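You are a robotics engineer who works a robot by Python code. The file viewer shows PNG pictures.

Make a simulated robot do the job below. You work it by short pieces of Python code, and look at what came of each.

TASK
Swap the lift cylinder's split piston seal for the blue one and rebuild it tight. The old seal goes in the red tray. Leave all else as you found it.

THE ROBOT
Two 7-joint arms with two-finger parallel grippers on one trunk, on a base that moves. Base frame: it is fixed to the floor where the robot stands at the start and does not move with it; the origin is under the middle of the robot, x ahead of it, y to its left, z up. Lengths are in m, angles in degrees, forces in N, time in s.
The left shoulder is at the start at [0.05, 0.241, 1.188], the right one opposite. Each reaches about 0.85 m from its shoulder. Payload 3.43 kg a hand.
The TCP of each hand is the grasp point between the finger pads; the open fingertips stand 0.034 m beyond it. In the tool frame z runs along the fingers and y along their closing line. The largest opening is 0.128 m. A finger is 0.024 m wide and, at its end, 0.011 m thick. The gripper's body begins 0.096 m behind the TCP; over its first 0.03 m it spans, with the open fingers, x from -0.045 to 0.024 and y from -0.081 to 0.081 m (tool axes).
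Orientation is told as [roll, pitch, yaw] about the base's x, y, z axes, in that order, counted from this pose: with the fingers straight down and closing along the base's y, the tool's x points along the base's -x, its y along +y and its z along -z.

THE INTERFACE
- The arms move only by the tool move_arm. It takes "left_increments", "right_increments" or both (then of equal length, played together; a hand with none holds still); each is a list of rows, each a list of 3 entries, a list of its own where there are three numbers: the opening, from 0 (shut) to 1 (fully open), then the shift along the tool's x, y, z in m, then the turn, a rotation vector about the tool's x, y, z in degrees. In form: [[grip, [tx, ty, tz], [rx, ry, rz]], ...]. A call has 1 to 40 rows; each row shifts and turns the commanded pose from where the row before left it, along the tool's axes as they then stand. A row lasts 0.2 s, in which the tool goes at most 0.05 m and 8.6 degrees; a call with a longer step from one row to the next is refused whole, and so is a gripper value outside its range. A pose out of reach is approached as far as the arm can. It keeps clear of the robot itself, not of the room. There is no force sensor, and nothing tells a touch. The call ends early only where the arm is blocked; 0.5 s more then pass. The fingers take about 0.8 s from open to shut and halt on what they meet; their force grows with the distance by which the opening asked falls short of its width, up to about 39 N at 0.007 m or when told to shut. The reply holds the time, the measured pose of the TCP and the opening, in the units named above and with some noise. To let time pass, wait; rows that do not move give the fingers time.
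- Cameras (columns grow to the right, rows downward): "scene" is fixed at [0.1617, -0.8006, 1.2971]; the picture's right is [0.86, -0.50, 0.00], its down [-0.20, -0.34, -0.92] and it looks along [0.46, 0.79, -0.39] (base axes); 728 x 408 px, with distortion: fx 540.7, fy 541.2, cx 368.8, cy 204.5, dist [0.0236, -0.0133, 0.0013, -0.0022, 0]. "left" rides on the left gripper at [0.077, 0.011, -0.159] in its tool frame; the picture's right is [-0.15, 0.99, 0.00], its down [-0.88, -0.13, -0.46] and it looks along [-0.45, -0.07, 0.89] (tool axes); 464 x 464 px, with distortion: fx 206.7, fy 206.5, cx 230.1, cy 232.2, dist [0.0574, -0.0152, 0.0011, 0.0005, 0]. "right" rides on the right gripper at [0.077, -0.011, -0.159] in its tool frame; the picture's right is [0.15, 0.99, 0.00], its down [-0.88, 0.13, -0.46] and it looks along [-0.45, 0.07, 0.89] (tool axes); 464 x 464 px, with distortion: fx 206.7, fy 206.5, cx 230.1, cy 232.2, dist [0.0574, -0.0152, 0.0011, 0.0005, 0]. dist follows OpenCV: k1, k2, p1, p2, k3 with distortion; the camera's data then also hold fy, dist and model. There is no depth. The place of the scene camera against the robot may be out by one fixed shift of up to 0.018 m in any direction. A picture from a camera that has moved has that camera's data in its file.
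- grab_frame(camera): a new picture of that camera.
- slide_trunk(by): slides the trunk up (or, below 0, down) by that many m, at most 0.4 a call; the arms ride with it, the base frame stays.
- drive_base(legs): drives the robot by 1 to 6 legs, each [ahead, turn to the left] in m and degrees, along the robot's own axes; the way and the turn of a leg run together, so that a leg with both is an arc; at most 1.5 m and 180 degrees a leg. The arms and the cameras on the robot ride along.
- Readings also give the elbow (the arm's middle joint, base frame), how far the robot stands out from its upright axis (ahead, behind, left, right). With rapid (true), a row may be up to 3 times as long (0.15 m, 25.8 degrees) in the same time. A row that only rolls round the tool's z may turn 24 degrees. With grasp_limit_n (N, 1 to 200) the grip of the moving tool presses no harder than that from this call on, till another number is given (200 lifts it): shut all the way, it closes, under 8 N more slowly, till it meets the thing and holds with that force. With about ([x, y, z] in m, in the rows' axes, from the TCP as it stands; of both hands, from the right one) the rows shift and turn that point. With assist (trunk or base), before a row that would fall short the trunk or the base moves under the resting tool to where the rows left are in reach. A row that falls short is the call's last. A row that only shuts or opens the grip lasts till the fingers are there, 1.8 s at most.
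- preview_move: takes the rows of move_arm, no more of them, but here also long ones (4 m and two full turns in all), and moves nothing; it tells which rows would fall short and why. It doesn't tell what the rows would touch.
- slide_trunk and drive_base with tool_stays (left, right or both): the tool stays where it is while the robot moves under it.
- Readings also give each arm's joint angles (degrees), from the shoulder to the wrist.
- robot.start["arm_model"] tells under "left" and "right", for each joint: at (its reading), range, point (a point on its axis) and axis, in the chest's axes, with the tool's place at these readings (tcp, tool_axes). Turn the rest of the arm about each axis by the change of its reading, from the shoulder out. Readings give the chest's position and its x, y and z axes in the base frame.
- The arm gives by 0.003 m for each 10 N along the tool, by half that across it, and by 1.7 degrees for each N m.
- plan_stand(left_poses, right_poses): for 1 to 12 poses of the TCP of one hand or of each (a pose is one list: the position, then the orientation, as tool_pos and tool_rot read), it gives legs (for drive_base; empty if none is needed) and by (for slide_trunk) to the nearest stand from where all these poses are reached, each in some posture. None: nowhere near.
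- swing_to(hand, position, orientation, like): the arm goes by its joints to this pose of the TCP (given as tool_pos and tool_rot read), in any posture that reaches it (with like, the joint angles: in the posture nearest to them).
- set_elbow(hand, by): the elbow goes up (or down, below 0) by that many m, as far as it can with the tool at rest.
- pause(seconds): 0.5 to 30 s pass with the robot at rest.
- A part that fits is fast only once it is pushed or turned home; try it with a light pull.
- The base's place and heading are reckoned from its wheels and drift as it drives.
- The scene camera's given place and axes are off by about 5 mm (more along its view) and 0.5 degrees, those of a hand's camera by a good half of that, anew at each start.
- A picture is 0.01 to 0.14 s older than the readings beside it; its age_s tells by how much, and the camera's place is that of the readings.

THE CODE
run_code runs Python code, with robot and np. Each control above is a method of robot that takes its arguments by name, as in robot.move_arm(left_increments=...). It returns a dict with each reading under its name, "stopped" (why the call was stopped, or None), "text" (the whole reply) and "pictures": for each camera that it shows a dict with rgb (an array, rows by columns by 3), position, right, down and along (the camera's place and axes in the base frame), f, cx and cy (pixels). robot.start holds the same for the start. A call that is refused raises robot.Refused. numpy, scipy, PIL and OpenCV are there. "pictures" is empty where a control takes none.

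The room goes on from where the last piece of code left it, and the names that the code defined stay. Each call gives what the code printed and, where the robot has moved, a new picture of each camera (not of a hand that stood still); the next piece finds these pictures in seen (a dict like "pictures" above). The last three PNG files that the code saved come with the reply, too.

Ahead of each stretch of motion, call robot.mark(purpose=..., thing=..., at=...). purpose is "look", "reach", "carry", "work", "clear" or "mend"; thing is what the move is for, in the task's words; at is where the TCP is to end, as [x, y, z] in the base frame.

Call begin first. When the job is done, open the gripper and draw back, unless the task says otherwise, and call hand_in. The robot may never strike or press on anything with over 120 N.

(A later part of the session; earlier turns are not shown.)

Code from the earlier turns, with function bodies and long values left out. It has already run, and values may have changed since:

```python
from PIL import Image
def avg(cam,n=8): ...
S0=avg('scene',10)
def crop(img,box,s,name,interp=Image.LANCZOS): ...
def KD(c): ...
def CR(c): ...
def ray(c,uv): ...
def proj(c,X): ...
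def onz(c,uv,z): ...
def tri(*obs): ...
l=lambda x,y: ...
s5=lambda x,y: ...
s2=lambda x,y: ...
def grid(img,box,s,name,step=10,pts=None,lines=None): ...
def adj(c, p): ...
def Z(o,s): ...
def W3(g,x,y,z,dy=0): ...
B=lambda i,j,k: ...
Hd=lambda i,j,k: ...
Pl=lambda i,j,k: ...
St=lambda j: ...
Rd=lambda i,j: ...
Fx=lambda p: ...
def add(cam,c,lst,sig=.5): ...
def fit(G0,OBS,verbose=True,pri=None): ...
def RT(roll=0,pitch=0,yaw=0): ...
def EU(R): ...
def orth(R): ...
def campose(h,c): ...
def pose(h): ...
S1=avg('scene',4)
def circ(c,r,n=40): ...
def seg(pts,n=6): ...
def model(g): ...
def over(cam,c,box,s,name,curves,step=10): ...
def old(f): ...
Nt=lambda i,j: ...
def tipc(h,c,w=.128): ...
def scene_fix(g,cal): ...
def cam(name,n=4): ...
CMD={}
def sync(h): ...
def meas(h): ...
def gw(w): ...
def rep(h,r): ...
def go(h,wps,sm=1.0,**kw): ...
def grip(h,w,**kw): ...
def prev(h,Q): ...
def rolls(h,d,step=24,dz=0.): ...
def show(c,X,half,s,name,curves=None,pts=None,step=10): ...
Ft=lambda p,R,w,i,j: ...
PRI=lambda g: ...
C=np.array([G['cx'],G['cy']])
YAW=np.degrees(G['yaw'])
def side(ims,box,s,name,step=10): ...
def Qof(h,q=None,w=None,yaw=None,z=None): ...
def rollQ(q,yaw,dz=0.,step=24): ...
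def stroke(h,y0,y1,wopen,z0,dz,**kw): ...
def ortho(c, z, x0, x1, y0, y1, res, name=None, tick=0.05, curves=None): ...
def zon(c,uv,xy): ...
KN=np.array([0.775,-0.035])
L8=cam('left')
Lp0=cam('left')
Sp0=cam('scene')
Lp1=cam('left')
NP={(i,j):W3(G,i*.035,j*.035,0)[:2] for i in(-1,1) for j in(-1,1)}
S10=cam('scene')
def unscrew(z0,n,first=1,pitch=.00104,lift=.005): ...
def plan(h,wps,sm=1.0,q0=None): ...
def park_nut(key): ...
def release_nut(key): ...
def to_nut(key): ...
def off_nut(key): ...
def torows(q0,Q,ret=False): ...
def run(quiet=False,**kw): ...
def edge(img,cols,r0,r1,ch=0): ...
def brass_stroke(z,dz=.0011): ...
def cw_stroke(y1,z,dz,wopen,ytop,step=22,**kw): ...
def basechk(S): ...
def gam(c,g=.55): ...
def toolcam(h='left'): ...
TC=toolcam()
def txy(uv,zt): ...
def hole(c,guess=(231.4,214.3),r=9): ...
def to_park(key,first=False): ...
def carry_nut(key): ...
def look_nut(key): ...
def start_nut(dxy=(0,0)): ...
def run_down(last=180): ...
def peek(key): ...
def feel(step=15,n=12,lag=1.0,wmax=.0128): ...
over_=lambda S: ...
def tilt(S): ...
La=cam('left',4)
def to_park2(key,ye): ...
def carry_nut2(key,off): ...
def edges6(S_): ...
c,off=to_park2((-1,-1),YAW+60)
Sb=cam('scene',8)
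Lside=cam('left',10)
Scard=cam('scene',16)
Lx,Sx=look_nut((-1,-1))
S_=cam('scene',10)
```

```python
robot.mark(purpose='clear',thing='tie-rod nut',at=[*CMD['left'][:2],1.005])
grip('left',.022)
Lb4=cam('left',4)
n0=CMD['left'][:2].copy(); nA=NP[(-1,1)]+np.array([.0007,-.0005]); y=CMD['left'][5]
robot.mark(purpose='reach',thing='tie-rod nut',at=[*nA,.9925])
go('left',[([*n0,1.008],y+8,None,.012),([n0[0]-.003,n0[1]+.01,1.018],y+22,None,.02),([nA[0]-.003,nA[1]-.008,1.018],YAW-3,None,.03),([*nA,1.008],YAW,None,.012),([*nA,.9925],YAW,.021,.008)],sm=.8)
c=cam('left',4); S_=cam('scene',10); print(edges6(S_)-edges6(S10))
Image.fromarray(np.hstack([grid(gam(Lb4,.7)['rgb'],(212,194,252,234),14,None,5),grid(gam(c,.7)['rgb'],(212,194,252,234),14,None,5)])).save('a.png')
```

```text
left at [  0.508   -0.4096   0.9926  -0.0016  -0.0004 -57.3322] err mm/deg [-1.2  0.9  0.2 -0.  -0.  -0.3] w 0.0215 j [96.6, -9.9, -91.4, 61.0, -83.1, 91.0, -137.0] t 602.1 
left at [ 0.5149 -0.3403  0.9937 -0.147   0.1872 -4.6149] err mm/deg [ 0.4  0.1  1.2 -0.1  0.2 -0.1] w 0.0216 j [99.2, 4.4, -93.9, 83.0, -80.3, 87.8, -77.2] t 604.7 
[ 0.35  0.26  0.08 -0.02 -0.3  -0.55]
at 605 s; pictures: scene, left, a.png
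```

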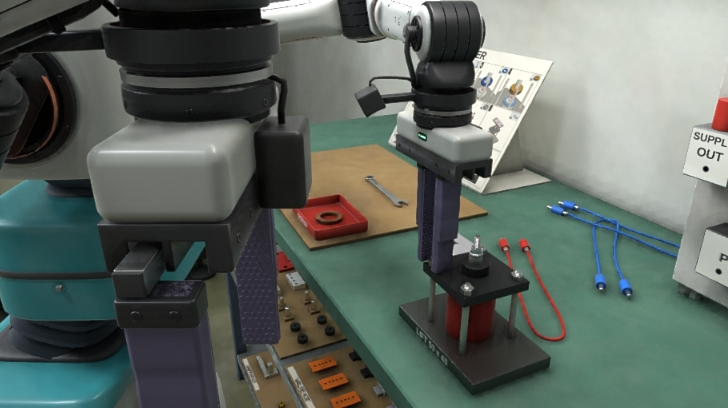

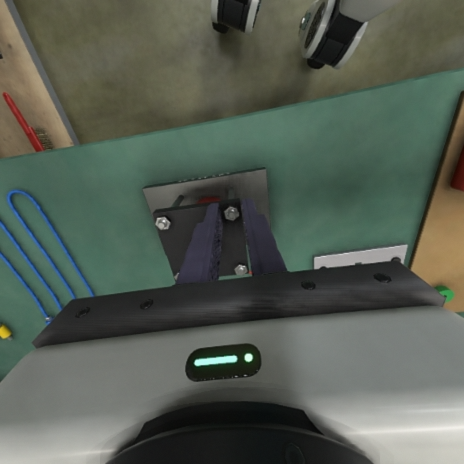

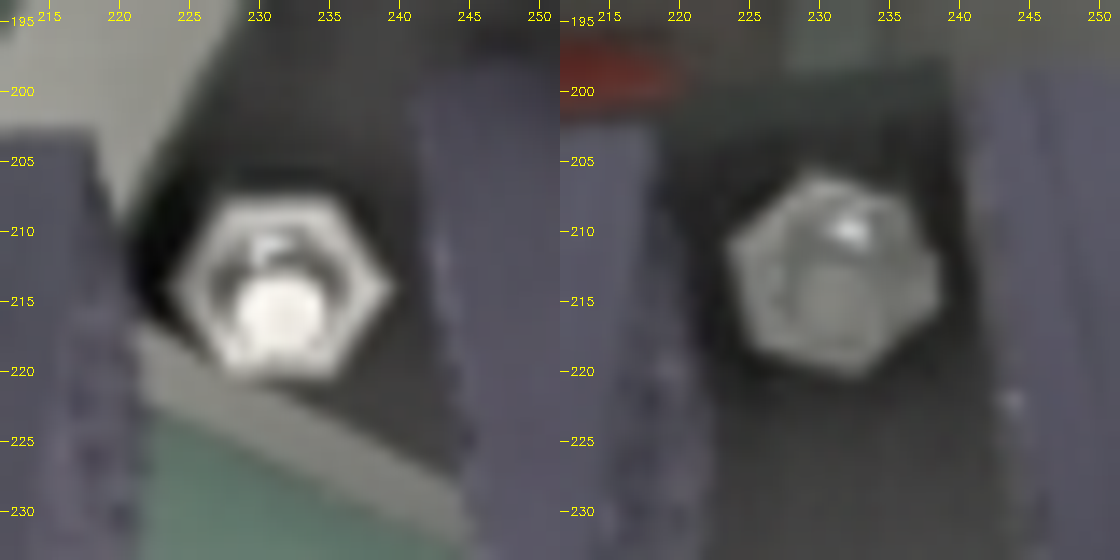

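```python
robot.mark(purpose='work',thing='tie-rod nut',at=[*nA,.9925])
grip('left',0)
print(feel(14,5,1.2,.0130))
S_=cam('scene',10); print(edges6(S_)-edges6(S10)); peek((-1,1))
```

```text
left at [ 0.5148 -0.3406  0.9939 -0.2295  0.1724 -4.4361] err mm/deg [ 0.2 -0.2  1.4 -0.2  0.2  0.1] w 0.0122 j [99.2, 4.5, -93.9, 83.1, -80.3, 87.7, -77.0] t 605.5 
yaw -18.5 lag -0.09 w 0.0122 t 606.3
yaw -32.5 lag 0.33 w 0.0123 t 607.0
yaw -46.5 lag 0.51 w 0.0127 t 607.7
yaw -60.5 lag 0.39 w 0.0134 t 608.4
True
[ 0.36  0.26  0.09 -0.26 -0.1   1.06]
at 608 s; pictures: scene, left, a.png
```

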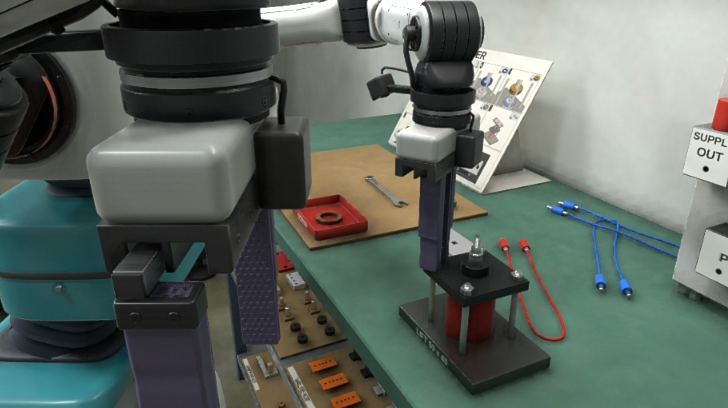

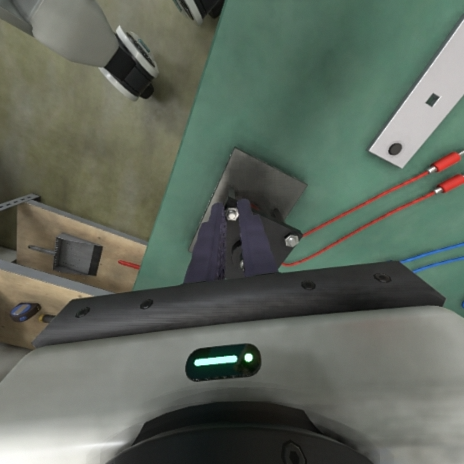

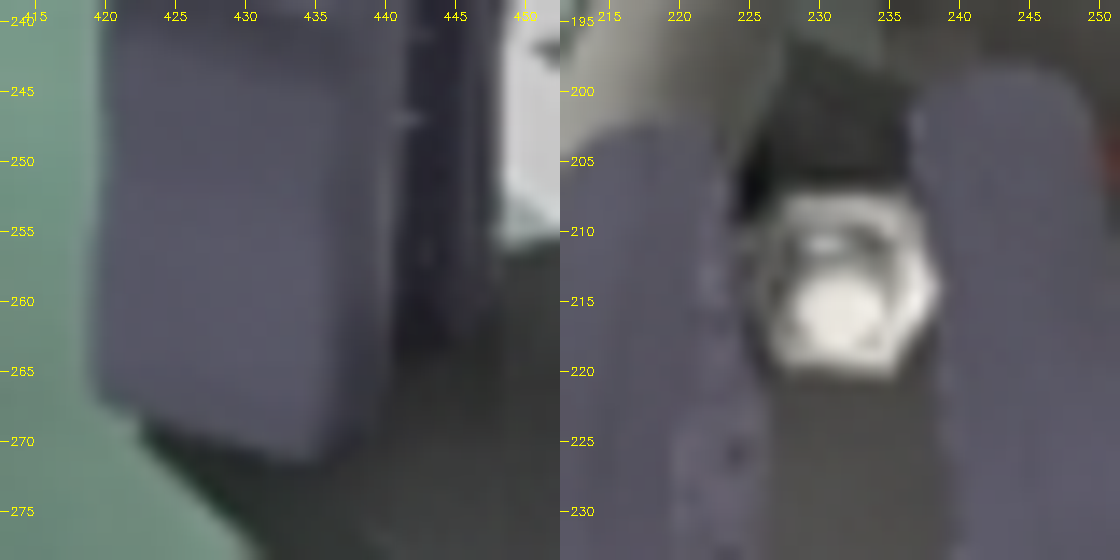

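```python
def sq(cn,a,yaw,z):
    R=RT(0,0,yaw)[:2,:2]; c_,s_=np.cos(np.radians(yaw)),np.sin(np.radians(yaw)); R=np.array([[c_,-s_],[s_,c_]])
    a=np.broadcast_to(a,2)
    P=np.array([[1,1],[-1,1],[-1,-1],[1,-1],[1,1]])*a/2@R.T+cn
    return seg([[*p,z] for p in P])
ims=[]
for c in (Lx,Lb4,La):
    u=proj(c,[*C,.992])[0].astype(int)
    ims.append(grid(gam(c,.8)['rgb'],(u[0]-16,u[1]-16,u[0]+16,u[1]+16),16,None,5,lines=[proj(c,sq(C,.009,YAW,.992))]))
Image.fromarray(np.hstack(ims)).save('a.png')
Lq=cam('left',6)
print(onz(Lq,[432,99],.868),onz(Lq,[395,149],.868))
```

```text
[ 0.6886 -0.1674  0.868 ] [ 0.6881 -0.2231  0.868 ]
at 608 s; pictures: a.png
```

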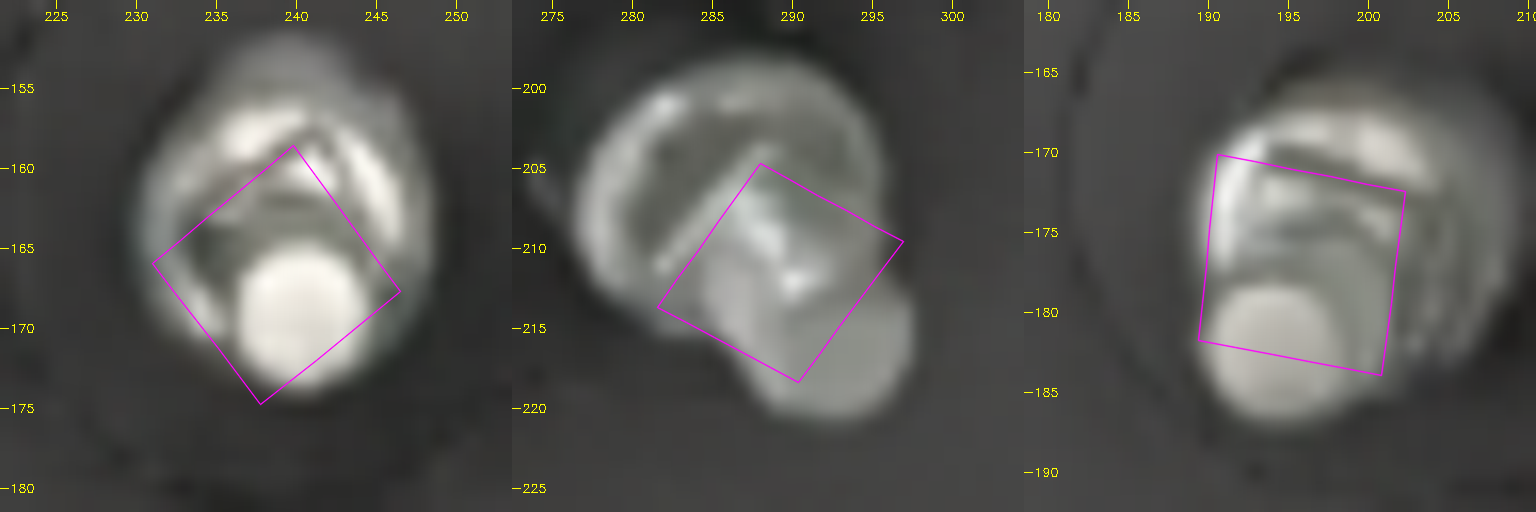

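```python
ims=[]
for c in (Lx,Lb4,La):
    ims.append(ortho(gam(c,.8),.988,C[0]-.012,C[0]+.012,C[1]-.012,C[1]+.012,.00005,None,0,curves=[sq(C,.009,YAW-6,.984),sq(C,.009,YAW-6,.992)]))
ims2=[ortho(gam(c,.8),.988,C[0]-.012,C[0]+.012,C[1]-.012,C[1]+.012,.00005,None,0) for c in (Lx,Lb4,La)]
Image.fromarray(np.vstack([np.hstack(ims),np.hstack(ims2)])).save('a.png')
box=(462,230,492,266)
Image.fromarray(np.hstack([grid(gam(s,.8)['rgb'],box,16,None,5) for s in (S10,Sb,Scard)])).save('b.png')
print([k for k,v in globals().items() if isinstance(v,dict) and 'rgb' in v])
```

```text
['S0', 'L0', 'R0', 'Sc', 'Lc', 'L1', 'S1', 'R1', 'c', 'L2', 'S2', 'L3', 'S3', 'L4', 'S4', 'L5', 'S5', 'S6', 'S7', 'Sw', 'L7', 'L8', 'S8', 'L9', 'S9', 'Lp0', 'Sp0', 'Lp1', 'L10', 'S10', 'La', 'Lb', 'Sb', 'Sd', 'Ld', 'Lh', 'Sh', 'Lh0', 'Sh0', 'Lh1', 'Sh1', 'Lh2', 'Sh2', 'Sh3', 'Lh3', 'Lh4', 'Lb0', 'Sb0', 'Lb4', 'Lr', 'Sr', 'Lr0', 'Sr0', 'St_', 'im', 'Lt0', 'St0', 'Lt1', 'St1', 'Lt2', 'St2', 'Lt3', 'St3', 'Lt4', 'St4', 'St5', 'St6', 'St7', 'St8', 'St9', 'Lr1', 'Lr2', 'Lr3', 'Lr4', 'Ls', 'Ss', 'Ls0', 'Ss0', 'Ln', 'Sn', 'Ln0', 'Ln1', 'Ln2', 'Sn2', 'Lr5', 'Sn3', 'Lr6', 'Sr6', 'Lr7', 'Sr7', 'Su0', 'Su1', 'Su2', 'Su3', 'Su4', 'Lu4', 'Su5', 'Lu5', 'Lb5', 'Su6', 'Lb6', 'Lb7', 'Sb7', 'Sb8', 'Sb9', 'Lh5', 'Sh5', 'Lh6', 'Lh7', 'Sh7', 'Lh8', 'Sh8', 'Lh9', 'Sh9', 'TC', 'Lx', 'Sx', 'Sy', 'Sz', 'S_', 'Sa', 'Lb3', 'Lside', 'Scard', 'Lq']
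at 608 s; pictures: a.png, b.png
```

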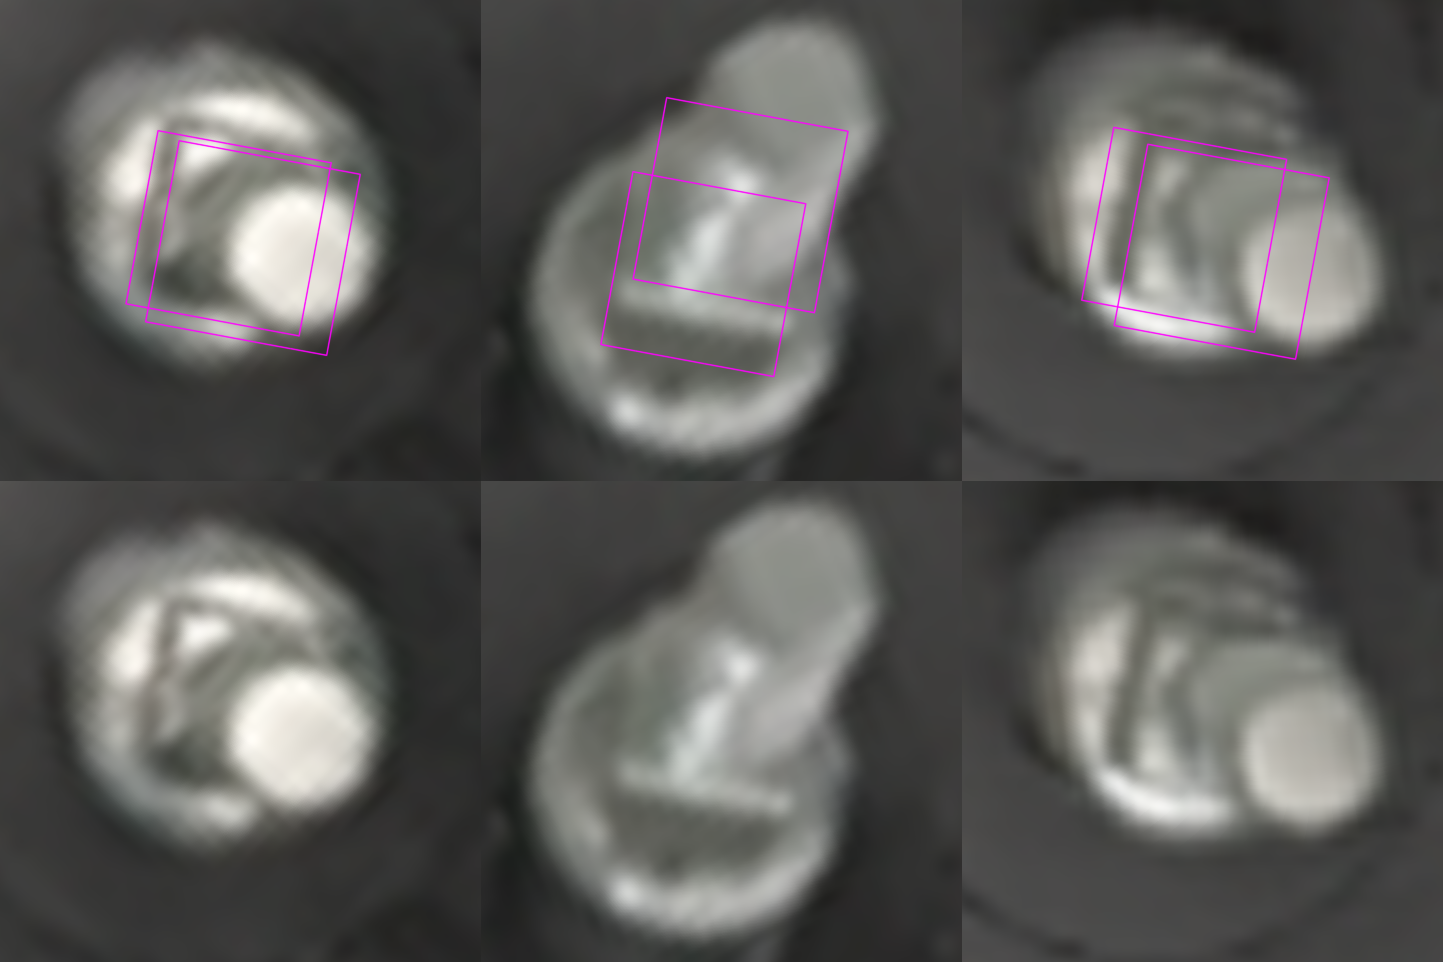

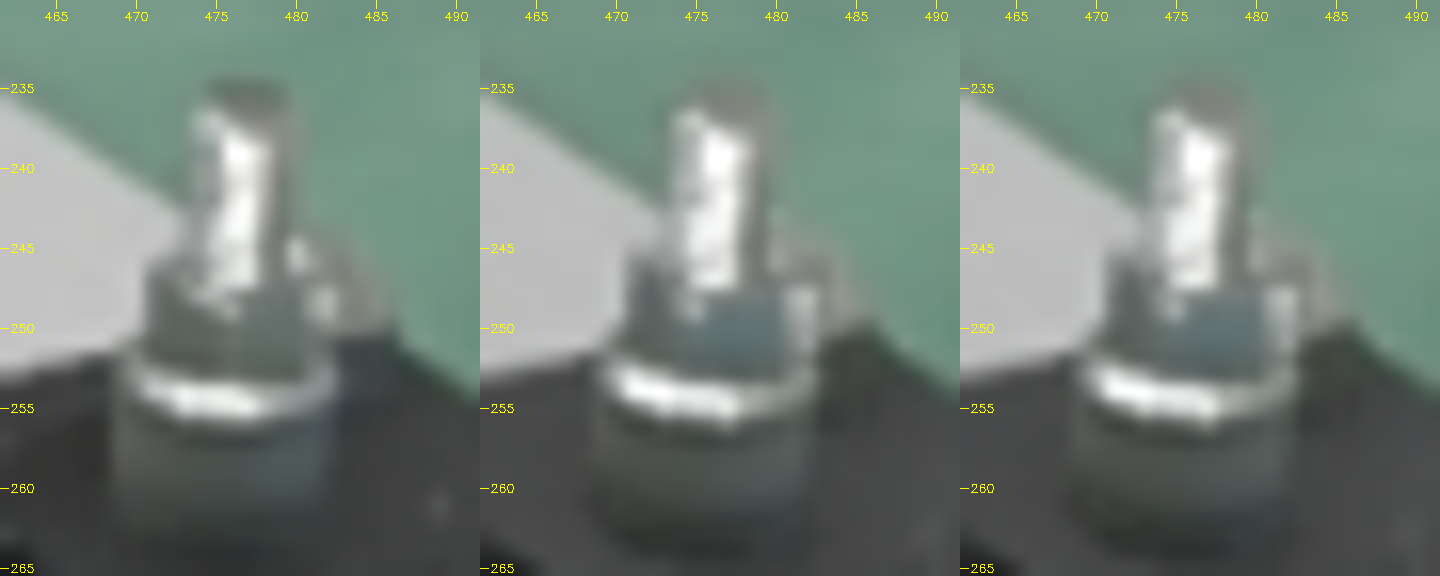

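```python
robot.mark(purpose='clear',thing='tie-rod nut',at=[*CMD['left'][:2],1.005])
grip('left',.022)
n0=CMD['left'][:2].copy(); y=CMD['left'][5]; ye=87.; f=lambda t:y+(ye-y)*t; p=np.array([.689,-.166])
robot.mark(purpose='reach',thing='top plate',at=[*p,.895])
go('left',[([*n0,1.006],f(.04),None,.012),([*n0,1.024],f(.14),None,.02),([.545,-.295,1.028],f(.35),.03,.04),([*p,.965],f(.85),.072,.045),([*p,.915],ye,.072,.03),([*p,.8948],ye,.07,.012)])
Lq0=cam('left',6); Sq0=cam('scene',8); print(edges6(Sq0)-edges6(S10))
Image.fromarray(np.hstack([grid(gam(c,.9)['rgb'],(180,110,290,270),5,None,10) for c in (Lq0,Lp1)])).save('a.png')
```

```text
left at [  0.5161  -0.3392   0.9932  -0.1771  -0.2144 -60.7156] err mm/deg [ 1.5  1.3  0.7 -0.2 -0.2 -0.2] w 0.0224 j [97.1, 4.8, -91.3, 83.5, -82.9, 89.8, -132.7] t 609.1 
left at [ 0.6896 -0.1668  0.8939  0.3612  0.0509 87.0156] err mm/deg [ 0.6 -0.8 -0.9  0.4  0.1  0. ] w 0.0713 j [92.7, 36.8, -104.3, 89.4, -87.3, 77.4, -11.6] t 613.6 
[ 0.36  0.24  0.01 -0.11  0.15 -0.45]
at 614 s; pictures: scene, left, a.png
```

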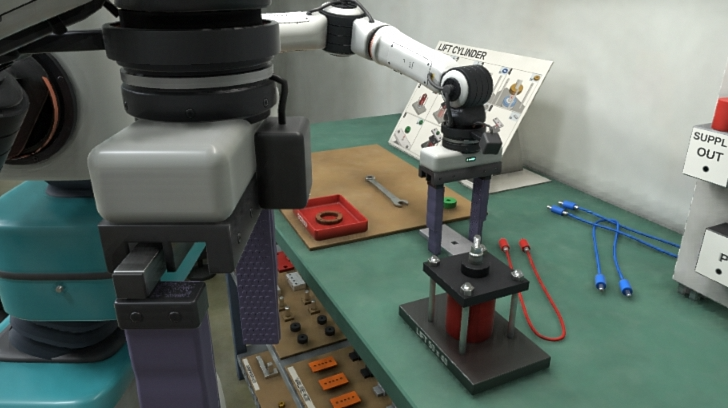

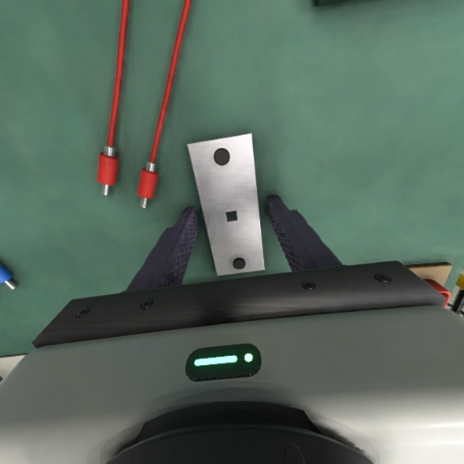

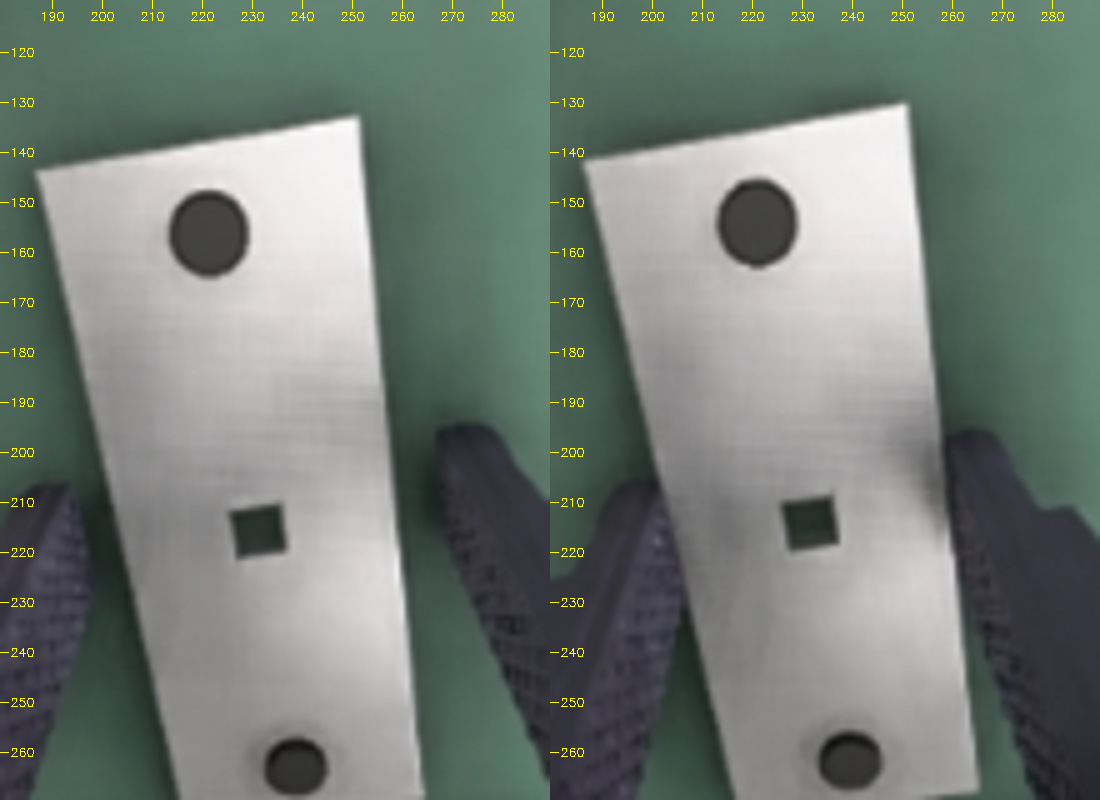

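```python
w=grip('left',0); assert .05<w<.057
Lq1=cam('left',6)
def sqhole(c,u0=(231.5,215.5),r=9):
    g=c['rgb'].astype(float).mean(2); u,v=int(u0[0]),int(u0[1]); P=g[v-r:v+r+1,u-r:u+r+1]
    hi=np.median(np.r_[P[0],P[-1],P[:,0],P[:,-1]]); lo=np.percentile(P,10); W=np.clip((hi-P)/(hi-lo),0,1); W[W<.15]=0
    yy,xx=np.mgrid[v-r:v+r+1,u-r:u+r+1]; return np.array([(W*xx).sum(),(W*yy).sum()])/W.sum(),W.sum()
uv,a=sqhole(Lq1); print(uv,a,sqhole(Lp1))
zt=CMD['left'][2]-.868; off=txy(uv,zt); print('off',off*1e3,zt)
yp=YAW+86.
cp=C+np.array([.0003,0])-(RT(0,0,yp)@[off[0],off[1],0])[:2]
p=CMD['left'][:2].copy()
robot.mark(purpose='carry',thing='top plate',at=[*cp,1.019])
go('left',[([*p,.92],None,None,.015),([.665,-.2,1.02],85,None,.04),([.60,-.29,1.062],83,None,.04),([*cp,1.06],yp,None,.035),([*cp,1.0435],yp,None,.008)])
Lq2=cam('left',8); Sq2=cam('scene',8)
u=proj(Sq2,[*C,1.005])[0].astype(int)
Image.fromarray(np.hstack([grid(gam(Sq2,.8)['rgb'],(u[0]-20,u[1]-22,u[0]+20,u[1]+18),16,None,5,lines=[proj(Sq2,seg([[*C,.98],[*C,1.02]]))]),grid(gam(Lq2,.8)['rgb'],(216,198,248,230),20,None,5,pts=proj(TC,[[off[0],off[1],CMD['left'][2]-1.005]]))])).save('a.png')
```

```text
left at [ 0.6881 -0.1655  0.8942  0.1847 -0.0312 86.8708] err mm/deg [-0.9  0.5 -0.6  0.2 -0.  -0.1] w 0.0536 j [92.7, 36.8, -104.4, 89.7, -87.6, 77.3, -11.5] t 614.8 
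[231.1047 215.4573] 103.74763406940065 (array([230.7336, 214.1904]), np.float64(108.68011958146487))
off [-0.4745 -0.5195] 0.026799999999999824
left at [ 0.546  -0.3777  1.0435  0.3826  0.3013 81.4625] err mm/deg [ 0.2  0.3  0.   0.4  0.3 -0. ] w 0.0536 j [105.0, -2.5, -95.0, 64.9, -73.7, 91.0, -2.2] t 618.0
at 618 s; pictures: scene, left, a.png
```

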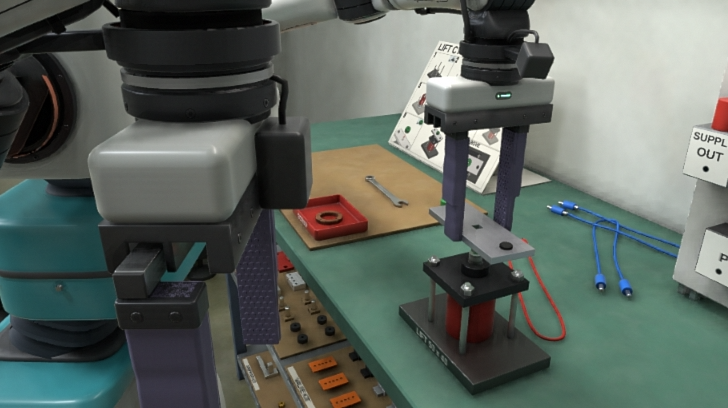

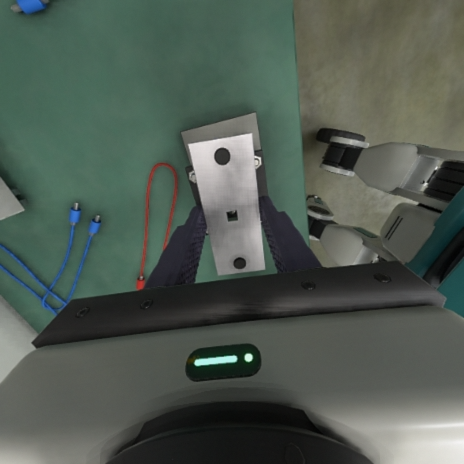

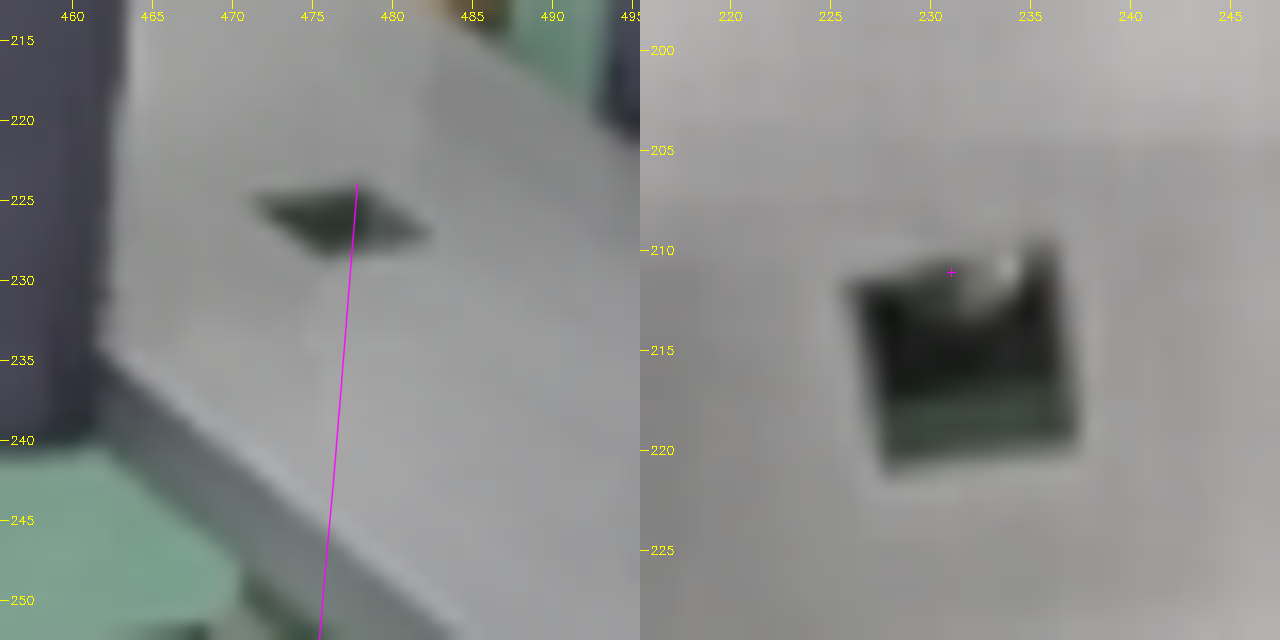

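```python
cp=cp+np.array([.0001,-.0011])
go('left',[([*cp,1.042],None,None,.002),([*cp,1.030],None,None,.005)],sm=.6)
Lq3=cam('left',8); Sq3=cam('scene',8)
u=proj(Sq3,[*C,1.0])[0].astype(int)
Image.fromarray(np.hstack([grid(gam(Sq3,.8)['rgb'],(u[0]-16,u[1]-16,u[0]+16,u[1]+16),20,None,5,lines=[proj(Sq3,seg([[*C,.98],[*C,1.02]]))]),grid(gam(Lq3,.8)['rgb'],(216,198,248,230),20,None,5,pts=proj(TC,[[off[0],off[1],CMD['left'][2]-1.005]]))])).save('a.png')
```

```text
left at [ 0.546  -0.3776  1.0296  0.3631  0.2806 81.5218] err mm/deg [ 0.1  1.5 -0.4  0.4  0.3  0. ] w 0.0536 j [103.8, -2.6, -95.7, 65.3, -74.5, 89.7, -1.9] t 619.2
at 619 s; pictures: scene, left, a.png
```

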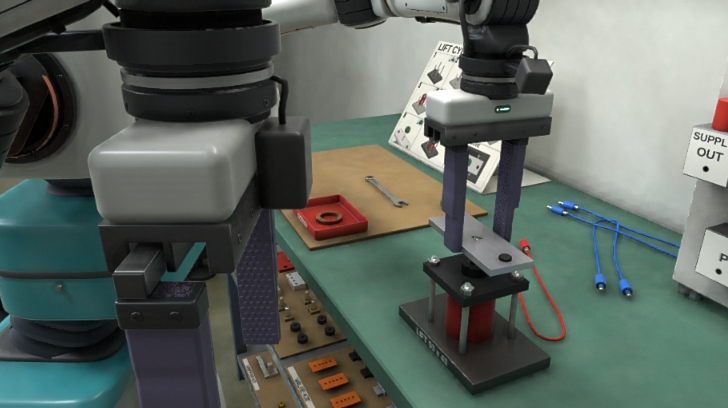

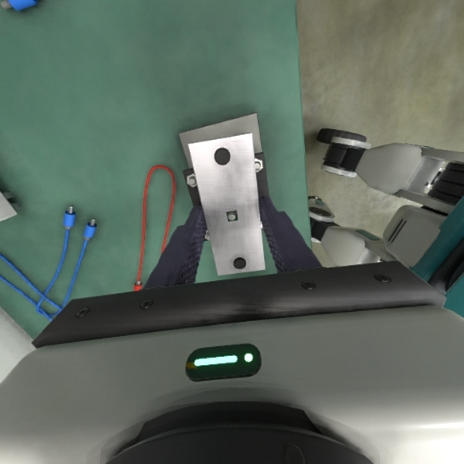

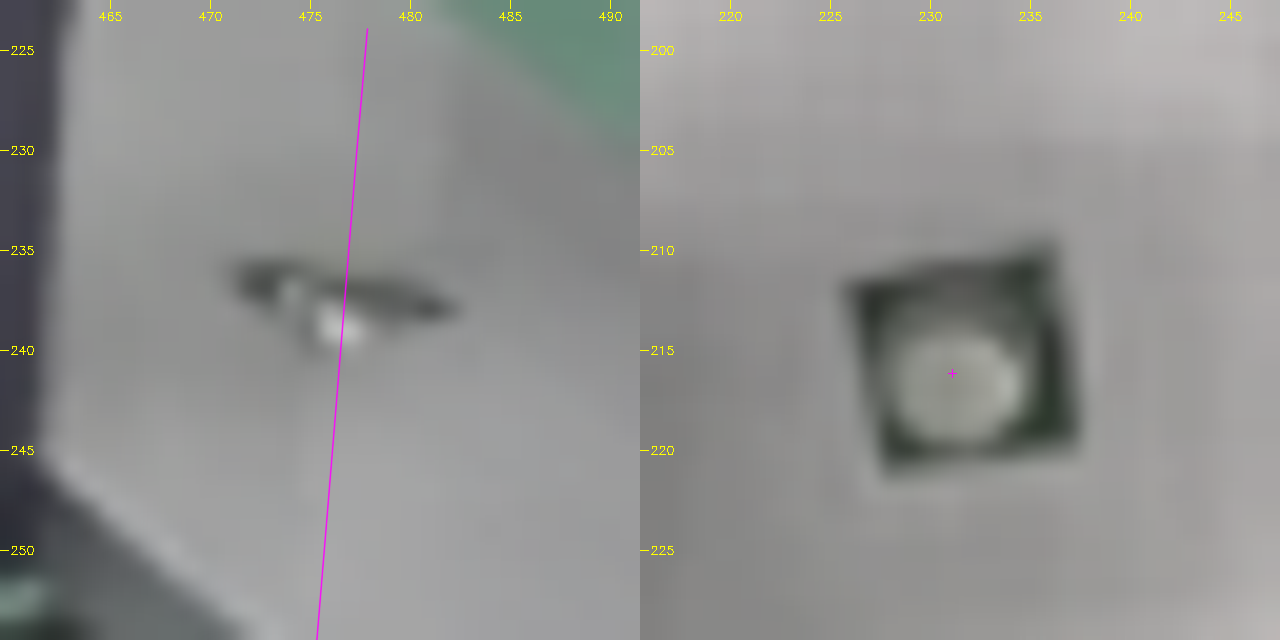

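```python
cp=cp+np.array([.0001,.0003])
go('left',[([*cp,1.028],None,None,.002),([*cp,1.0215],YAW+85,None,.003)],sm=.6)
e=meas('left')-CMD['left']
if e[2]<.0025:
    robot.mark(purpose='work',thing='top plate',at=[*cp,1.016])
    go('left',[([*cp,1.0155],YAW+90,None,.002)],sm=.6)
Lq4=cam('left',8); Sq4=cam('scene',8)
box=(425,215,535,290)
Image.fromarray(np.vstack([grid(gam(s,.8)['rgb'],box,8,None,10) for s in (Sq4,Sp0)])).save('a.png')
Image.fromarray(np.hstack([grid(gam(s,.8)['rgb'],(170,110,290,280),5,None,10) for s in (Lq4,Lp0)])).save('b.png')
```

```text
left at [ 0.5466 -0.3781  1.0209  0.3369  0.3719 80.6481] err mm/deg [ 0.6  0.7 -0.6  0.3  0.4  0.2] w 0.0536 j [102.9, -2.4, -96.2, 65.8, -75.1, 89.0, -2.6] t 620.3 
left at [ 0.546  -0.3784  1.019   0.0769  0.3568 85.4355] err mm/deg [ 0.   0.4  3.5  0.1  0.4 -0.1] w 0.0536 j [103.0, -2.5, -96.7, 65.9, -75.1, 88.6, 2.4] t 621.5
at 621 s; pictures: scene, left, a.png, b.png
```

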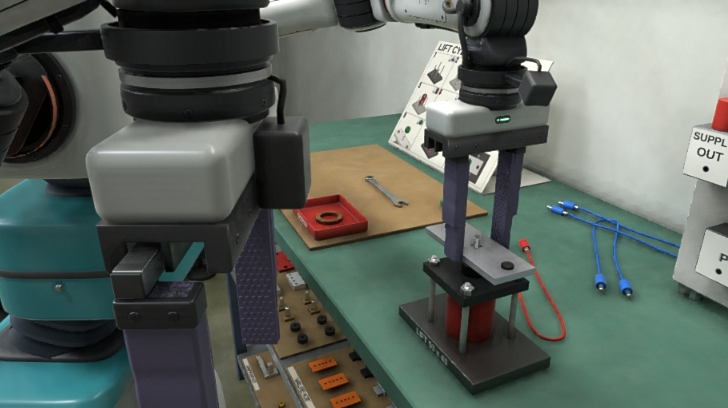

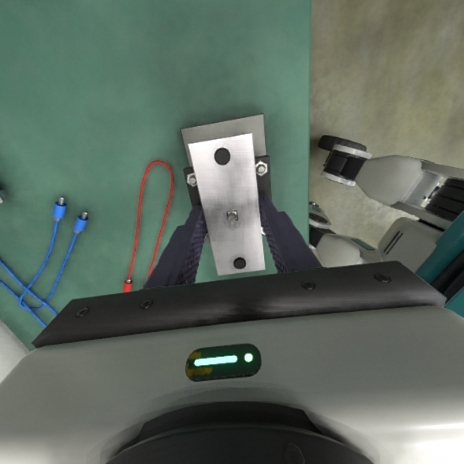

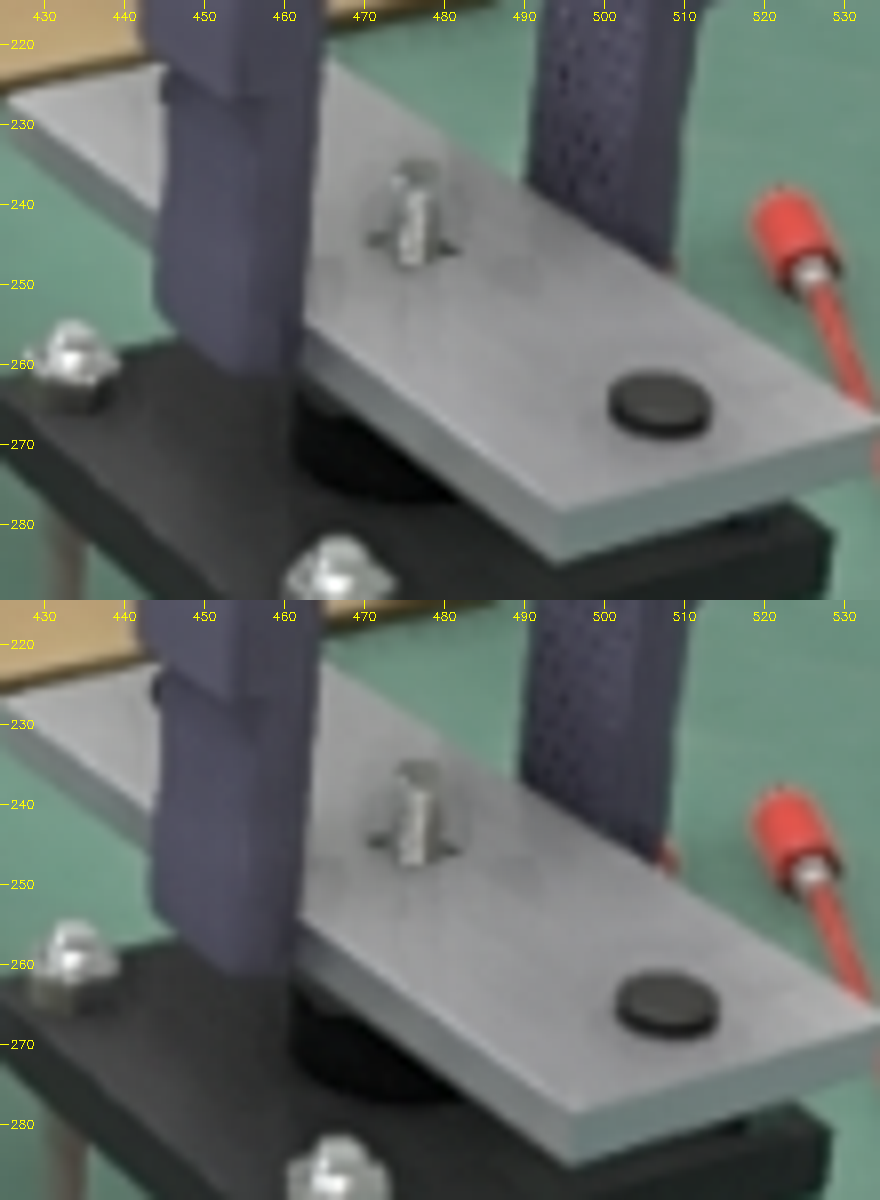

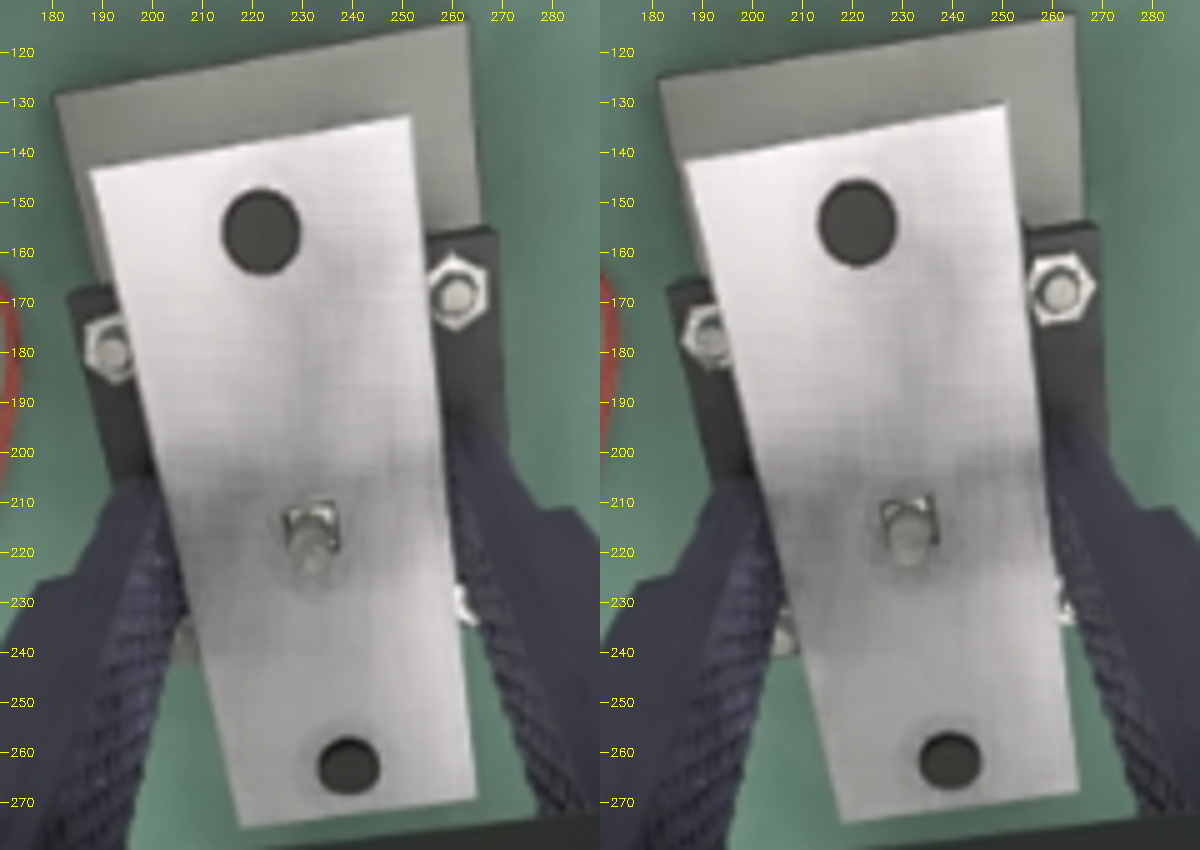

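```python
print(KN, onz(Scard,[448.5,201.5],.878))
ims=[]
for nme in ('L4','L5','L7','L8','L9'):
    c=globals()[nme]; print(nme,np.round(c['position'],3)); ims.append(grid(c['rgb'],(192,178,272,258),4,None,10))
Image.fromarray(np.hstack(ims)).save('a.png')
grid(Scard['rgb'],(430,190,470,218),24,'b.png',5,lines=[proj(Scard,circ([*KN[:2],z],.0155)) for z in (.878,)])
Image.fromarray(np.hstack([grid(s['rgb'],(455,222,500,258),14,None,5) for s in (S0,S1)])).save('c.png')
```

```text
[ 0.775 -0.035] [ 0.7716 -0.0399  0.878 ]
L4 [ 0.609 -0.328  1.189]
L5 [ 0.609 -0.327  1.19 ]
L7 [ 0.584 -0.307  1.221]
L8 [ 0.828 -0.095  1.062]
L9 [ 0.675 -0.243  1.058]
at 621 s; pictures: a.png, b.png, c.png
```

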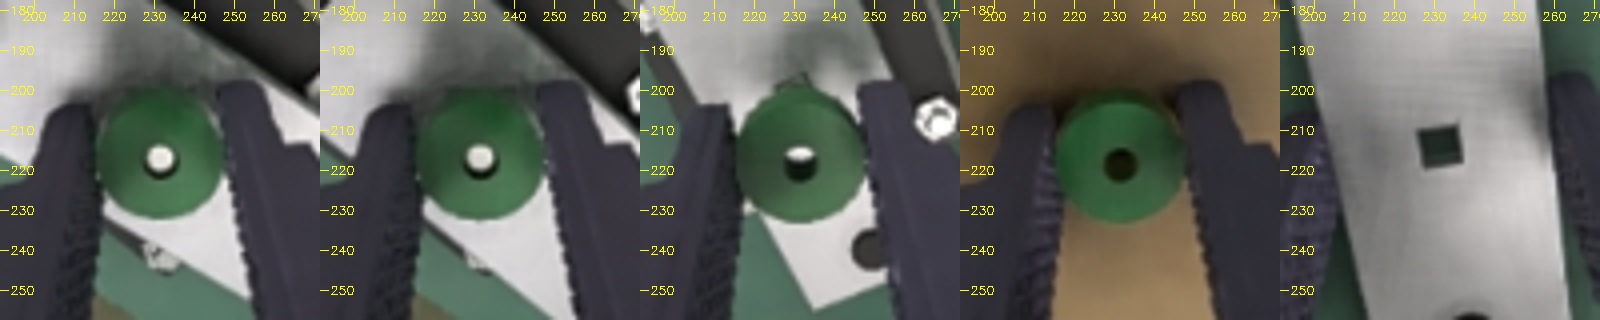

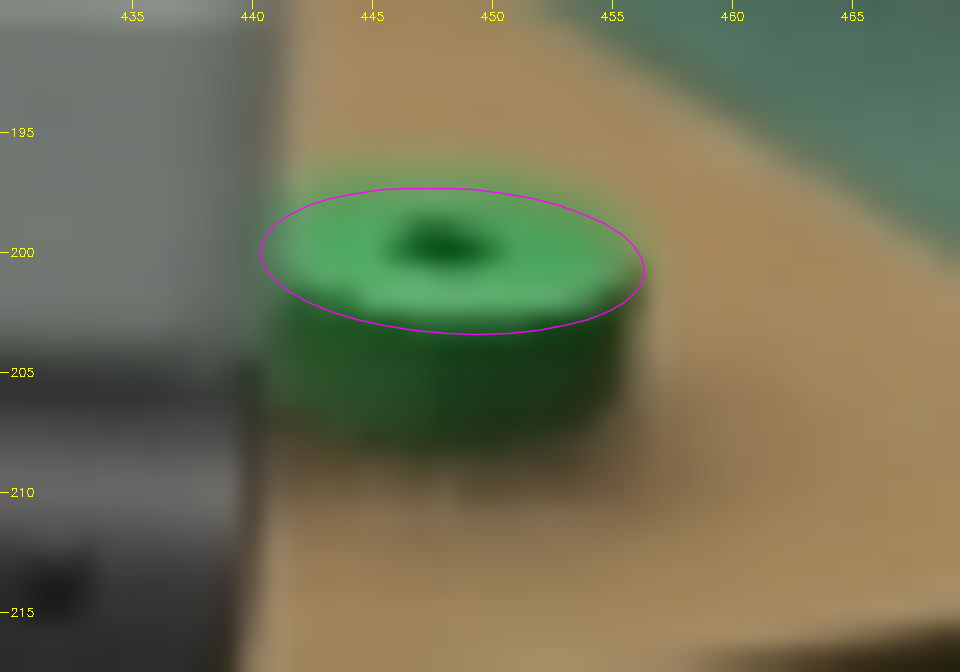

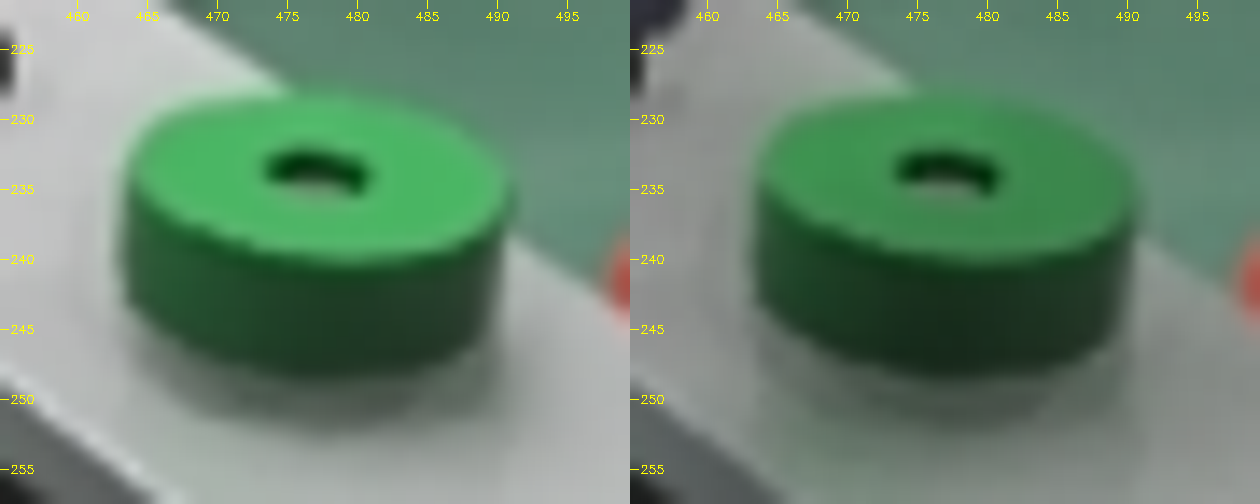

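```python
robot.mark(purpose='clear',thing='top plate',at=[*cp,1.05])
Q=[Qof('left',z=1.018)]; Q.append(Qof('left',Q[-1],w=.068)); run(left=np.array(Q),quiet=True)
kn=np.array(KN[:2])+np.array([0,0])
robot.mark(purpose='reach',thing='green knob',at=[*kn,.9015])
go('left',[([*cp,1.04],None,None,.02),([cp[0]+.012,cp[1]+.02,1.062],90,None,.03),([.68,-.18,1.03],115,.055,.047),([*kn,.955],138,.05,.045),([*kn,.92],140,.048,.025),([*kn,.9015],140,.046,.01)])
Lk0=cam('left',8); Sk0=cam('scene',8)
Image.fromarray(np.hstack([grid(s['rgb'],(202,188,262,248),9,None,10) for s in (Lk0,L8)])).save('a.png')
box=(415,205,545,300)
Image.fromarray(np.vstack([grid(gam(s,.8)['rgb'],box,6,None,10) for s in (Sk0,S0)])).save('b.png')
```

```text
left at [  0.7743  -0.0355   0.9007  -0.0134  -0.0857 139.8533] err mm/deg [-0.7 -0.5 -0.8 -0.  -0.1 -0.1] w 0.0468 j [95.0, 53.0, -107.2, 83.8, -85.4, 77.3, 19.1] t 625.9
at 626 s; pictures: scene, left, a.png, b.png
```

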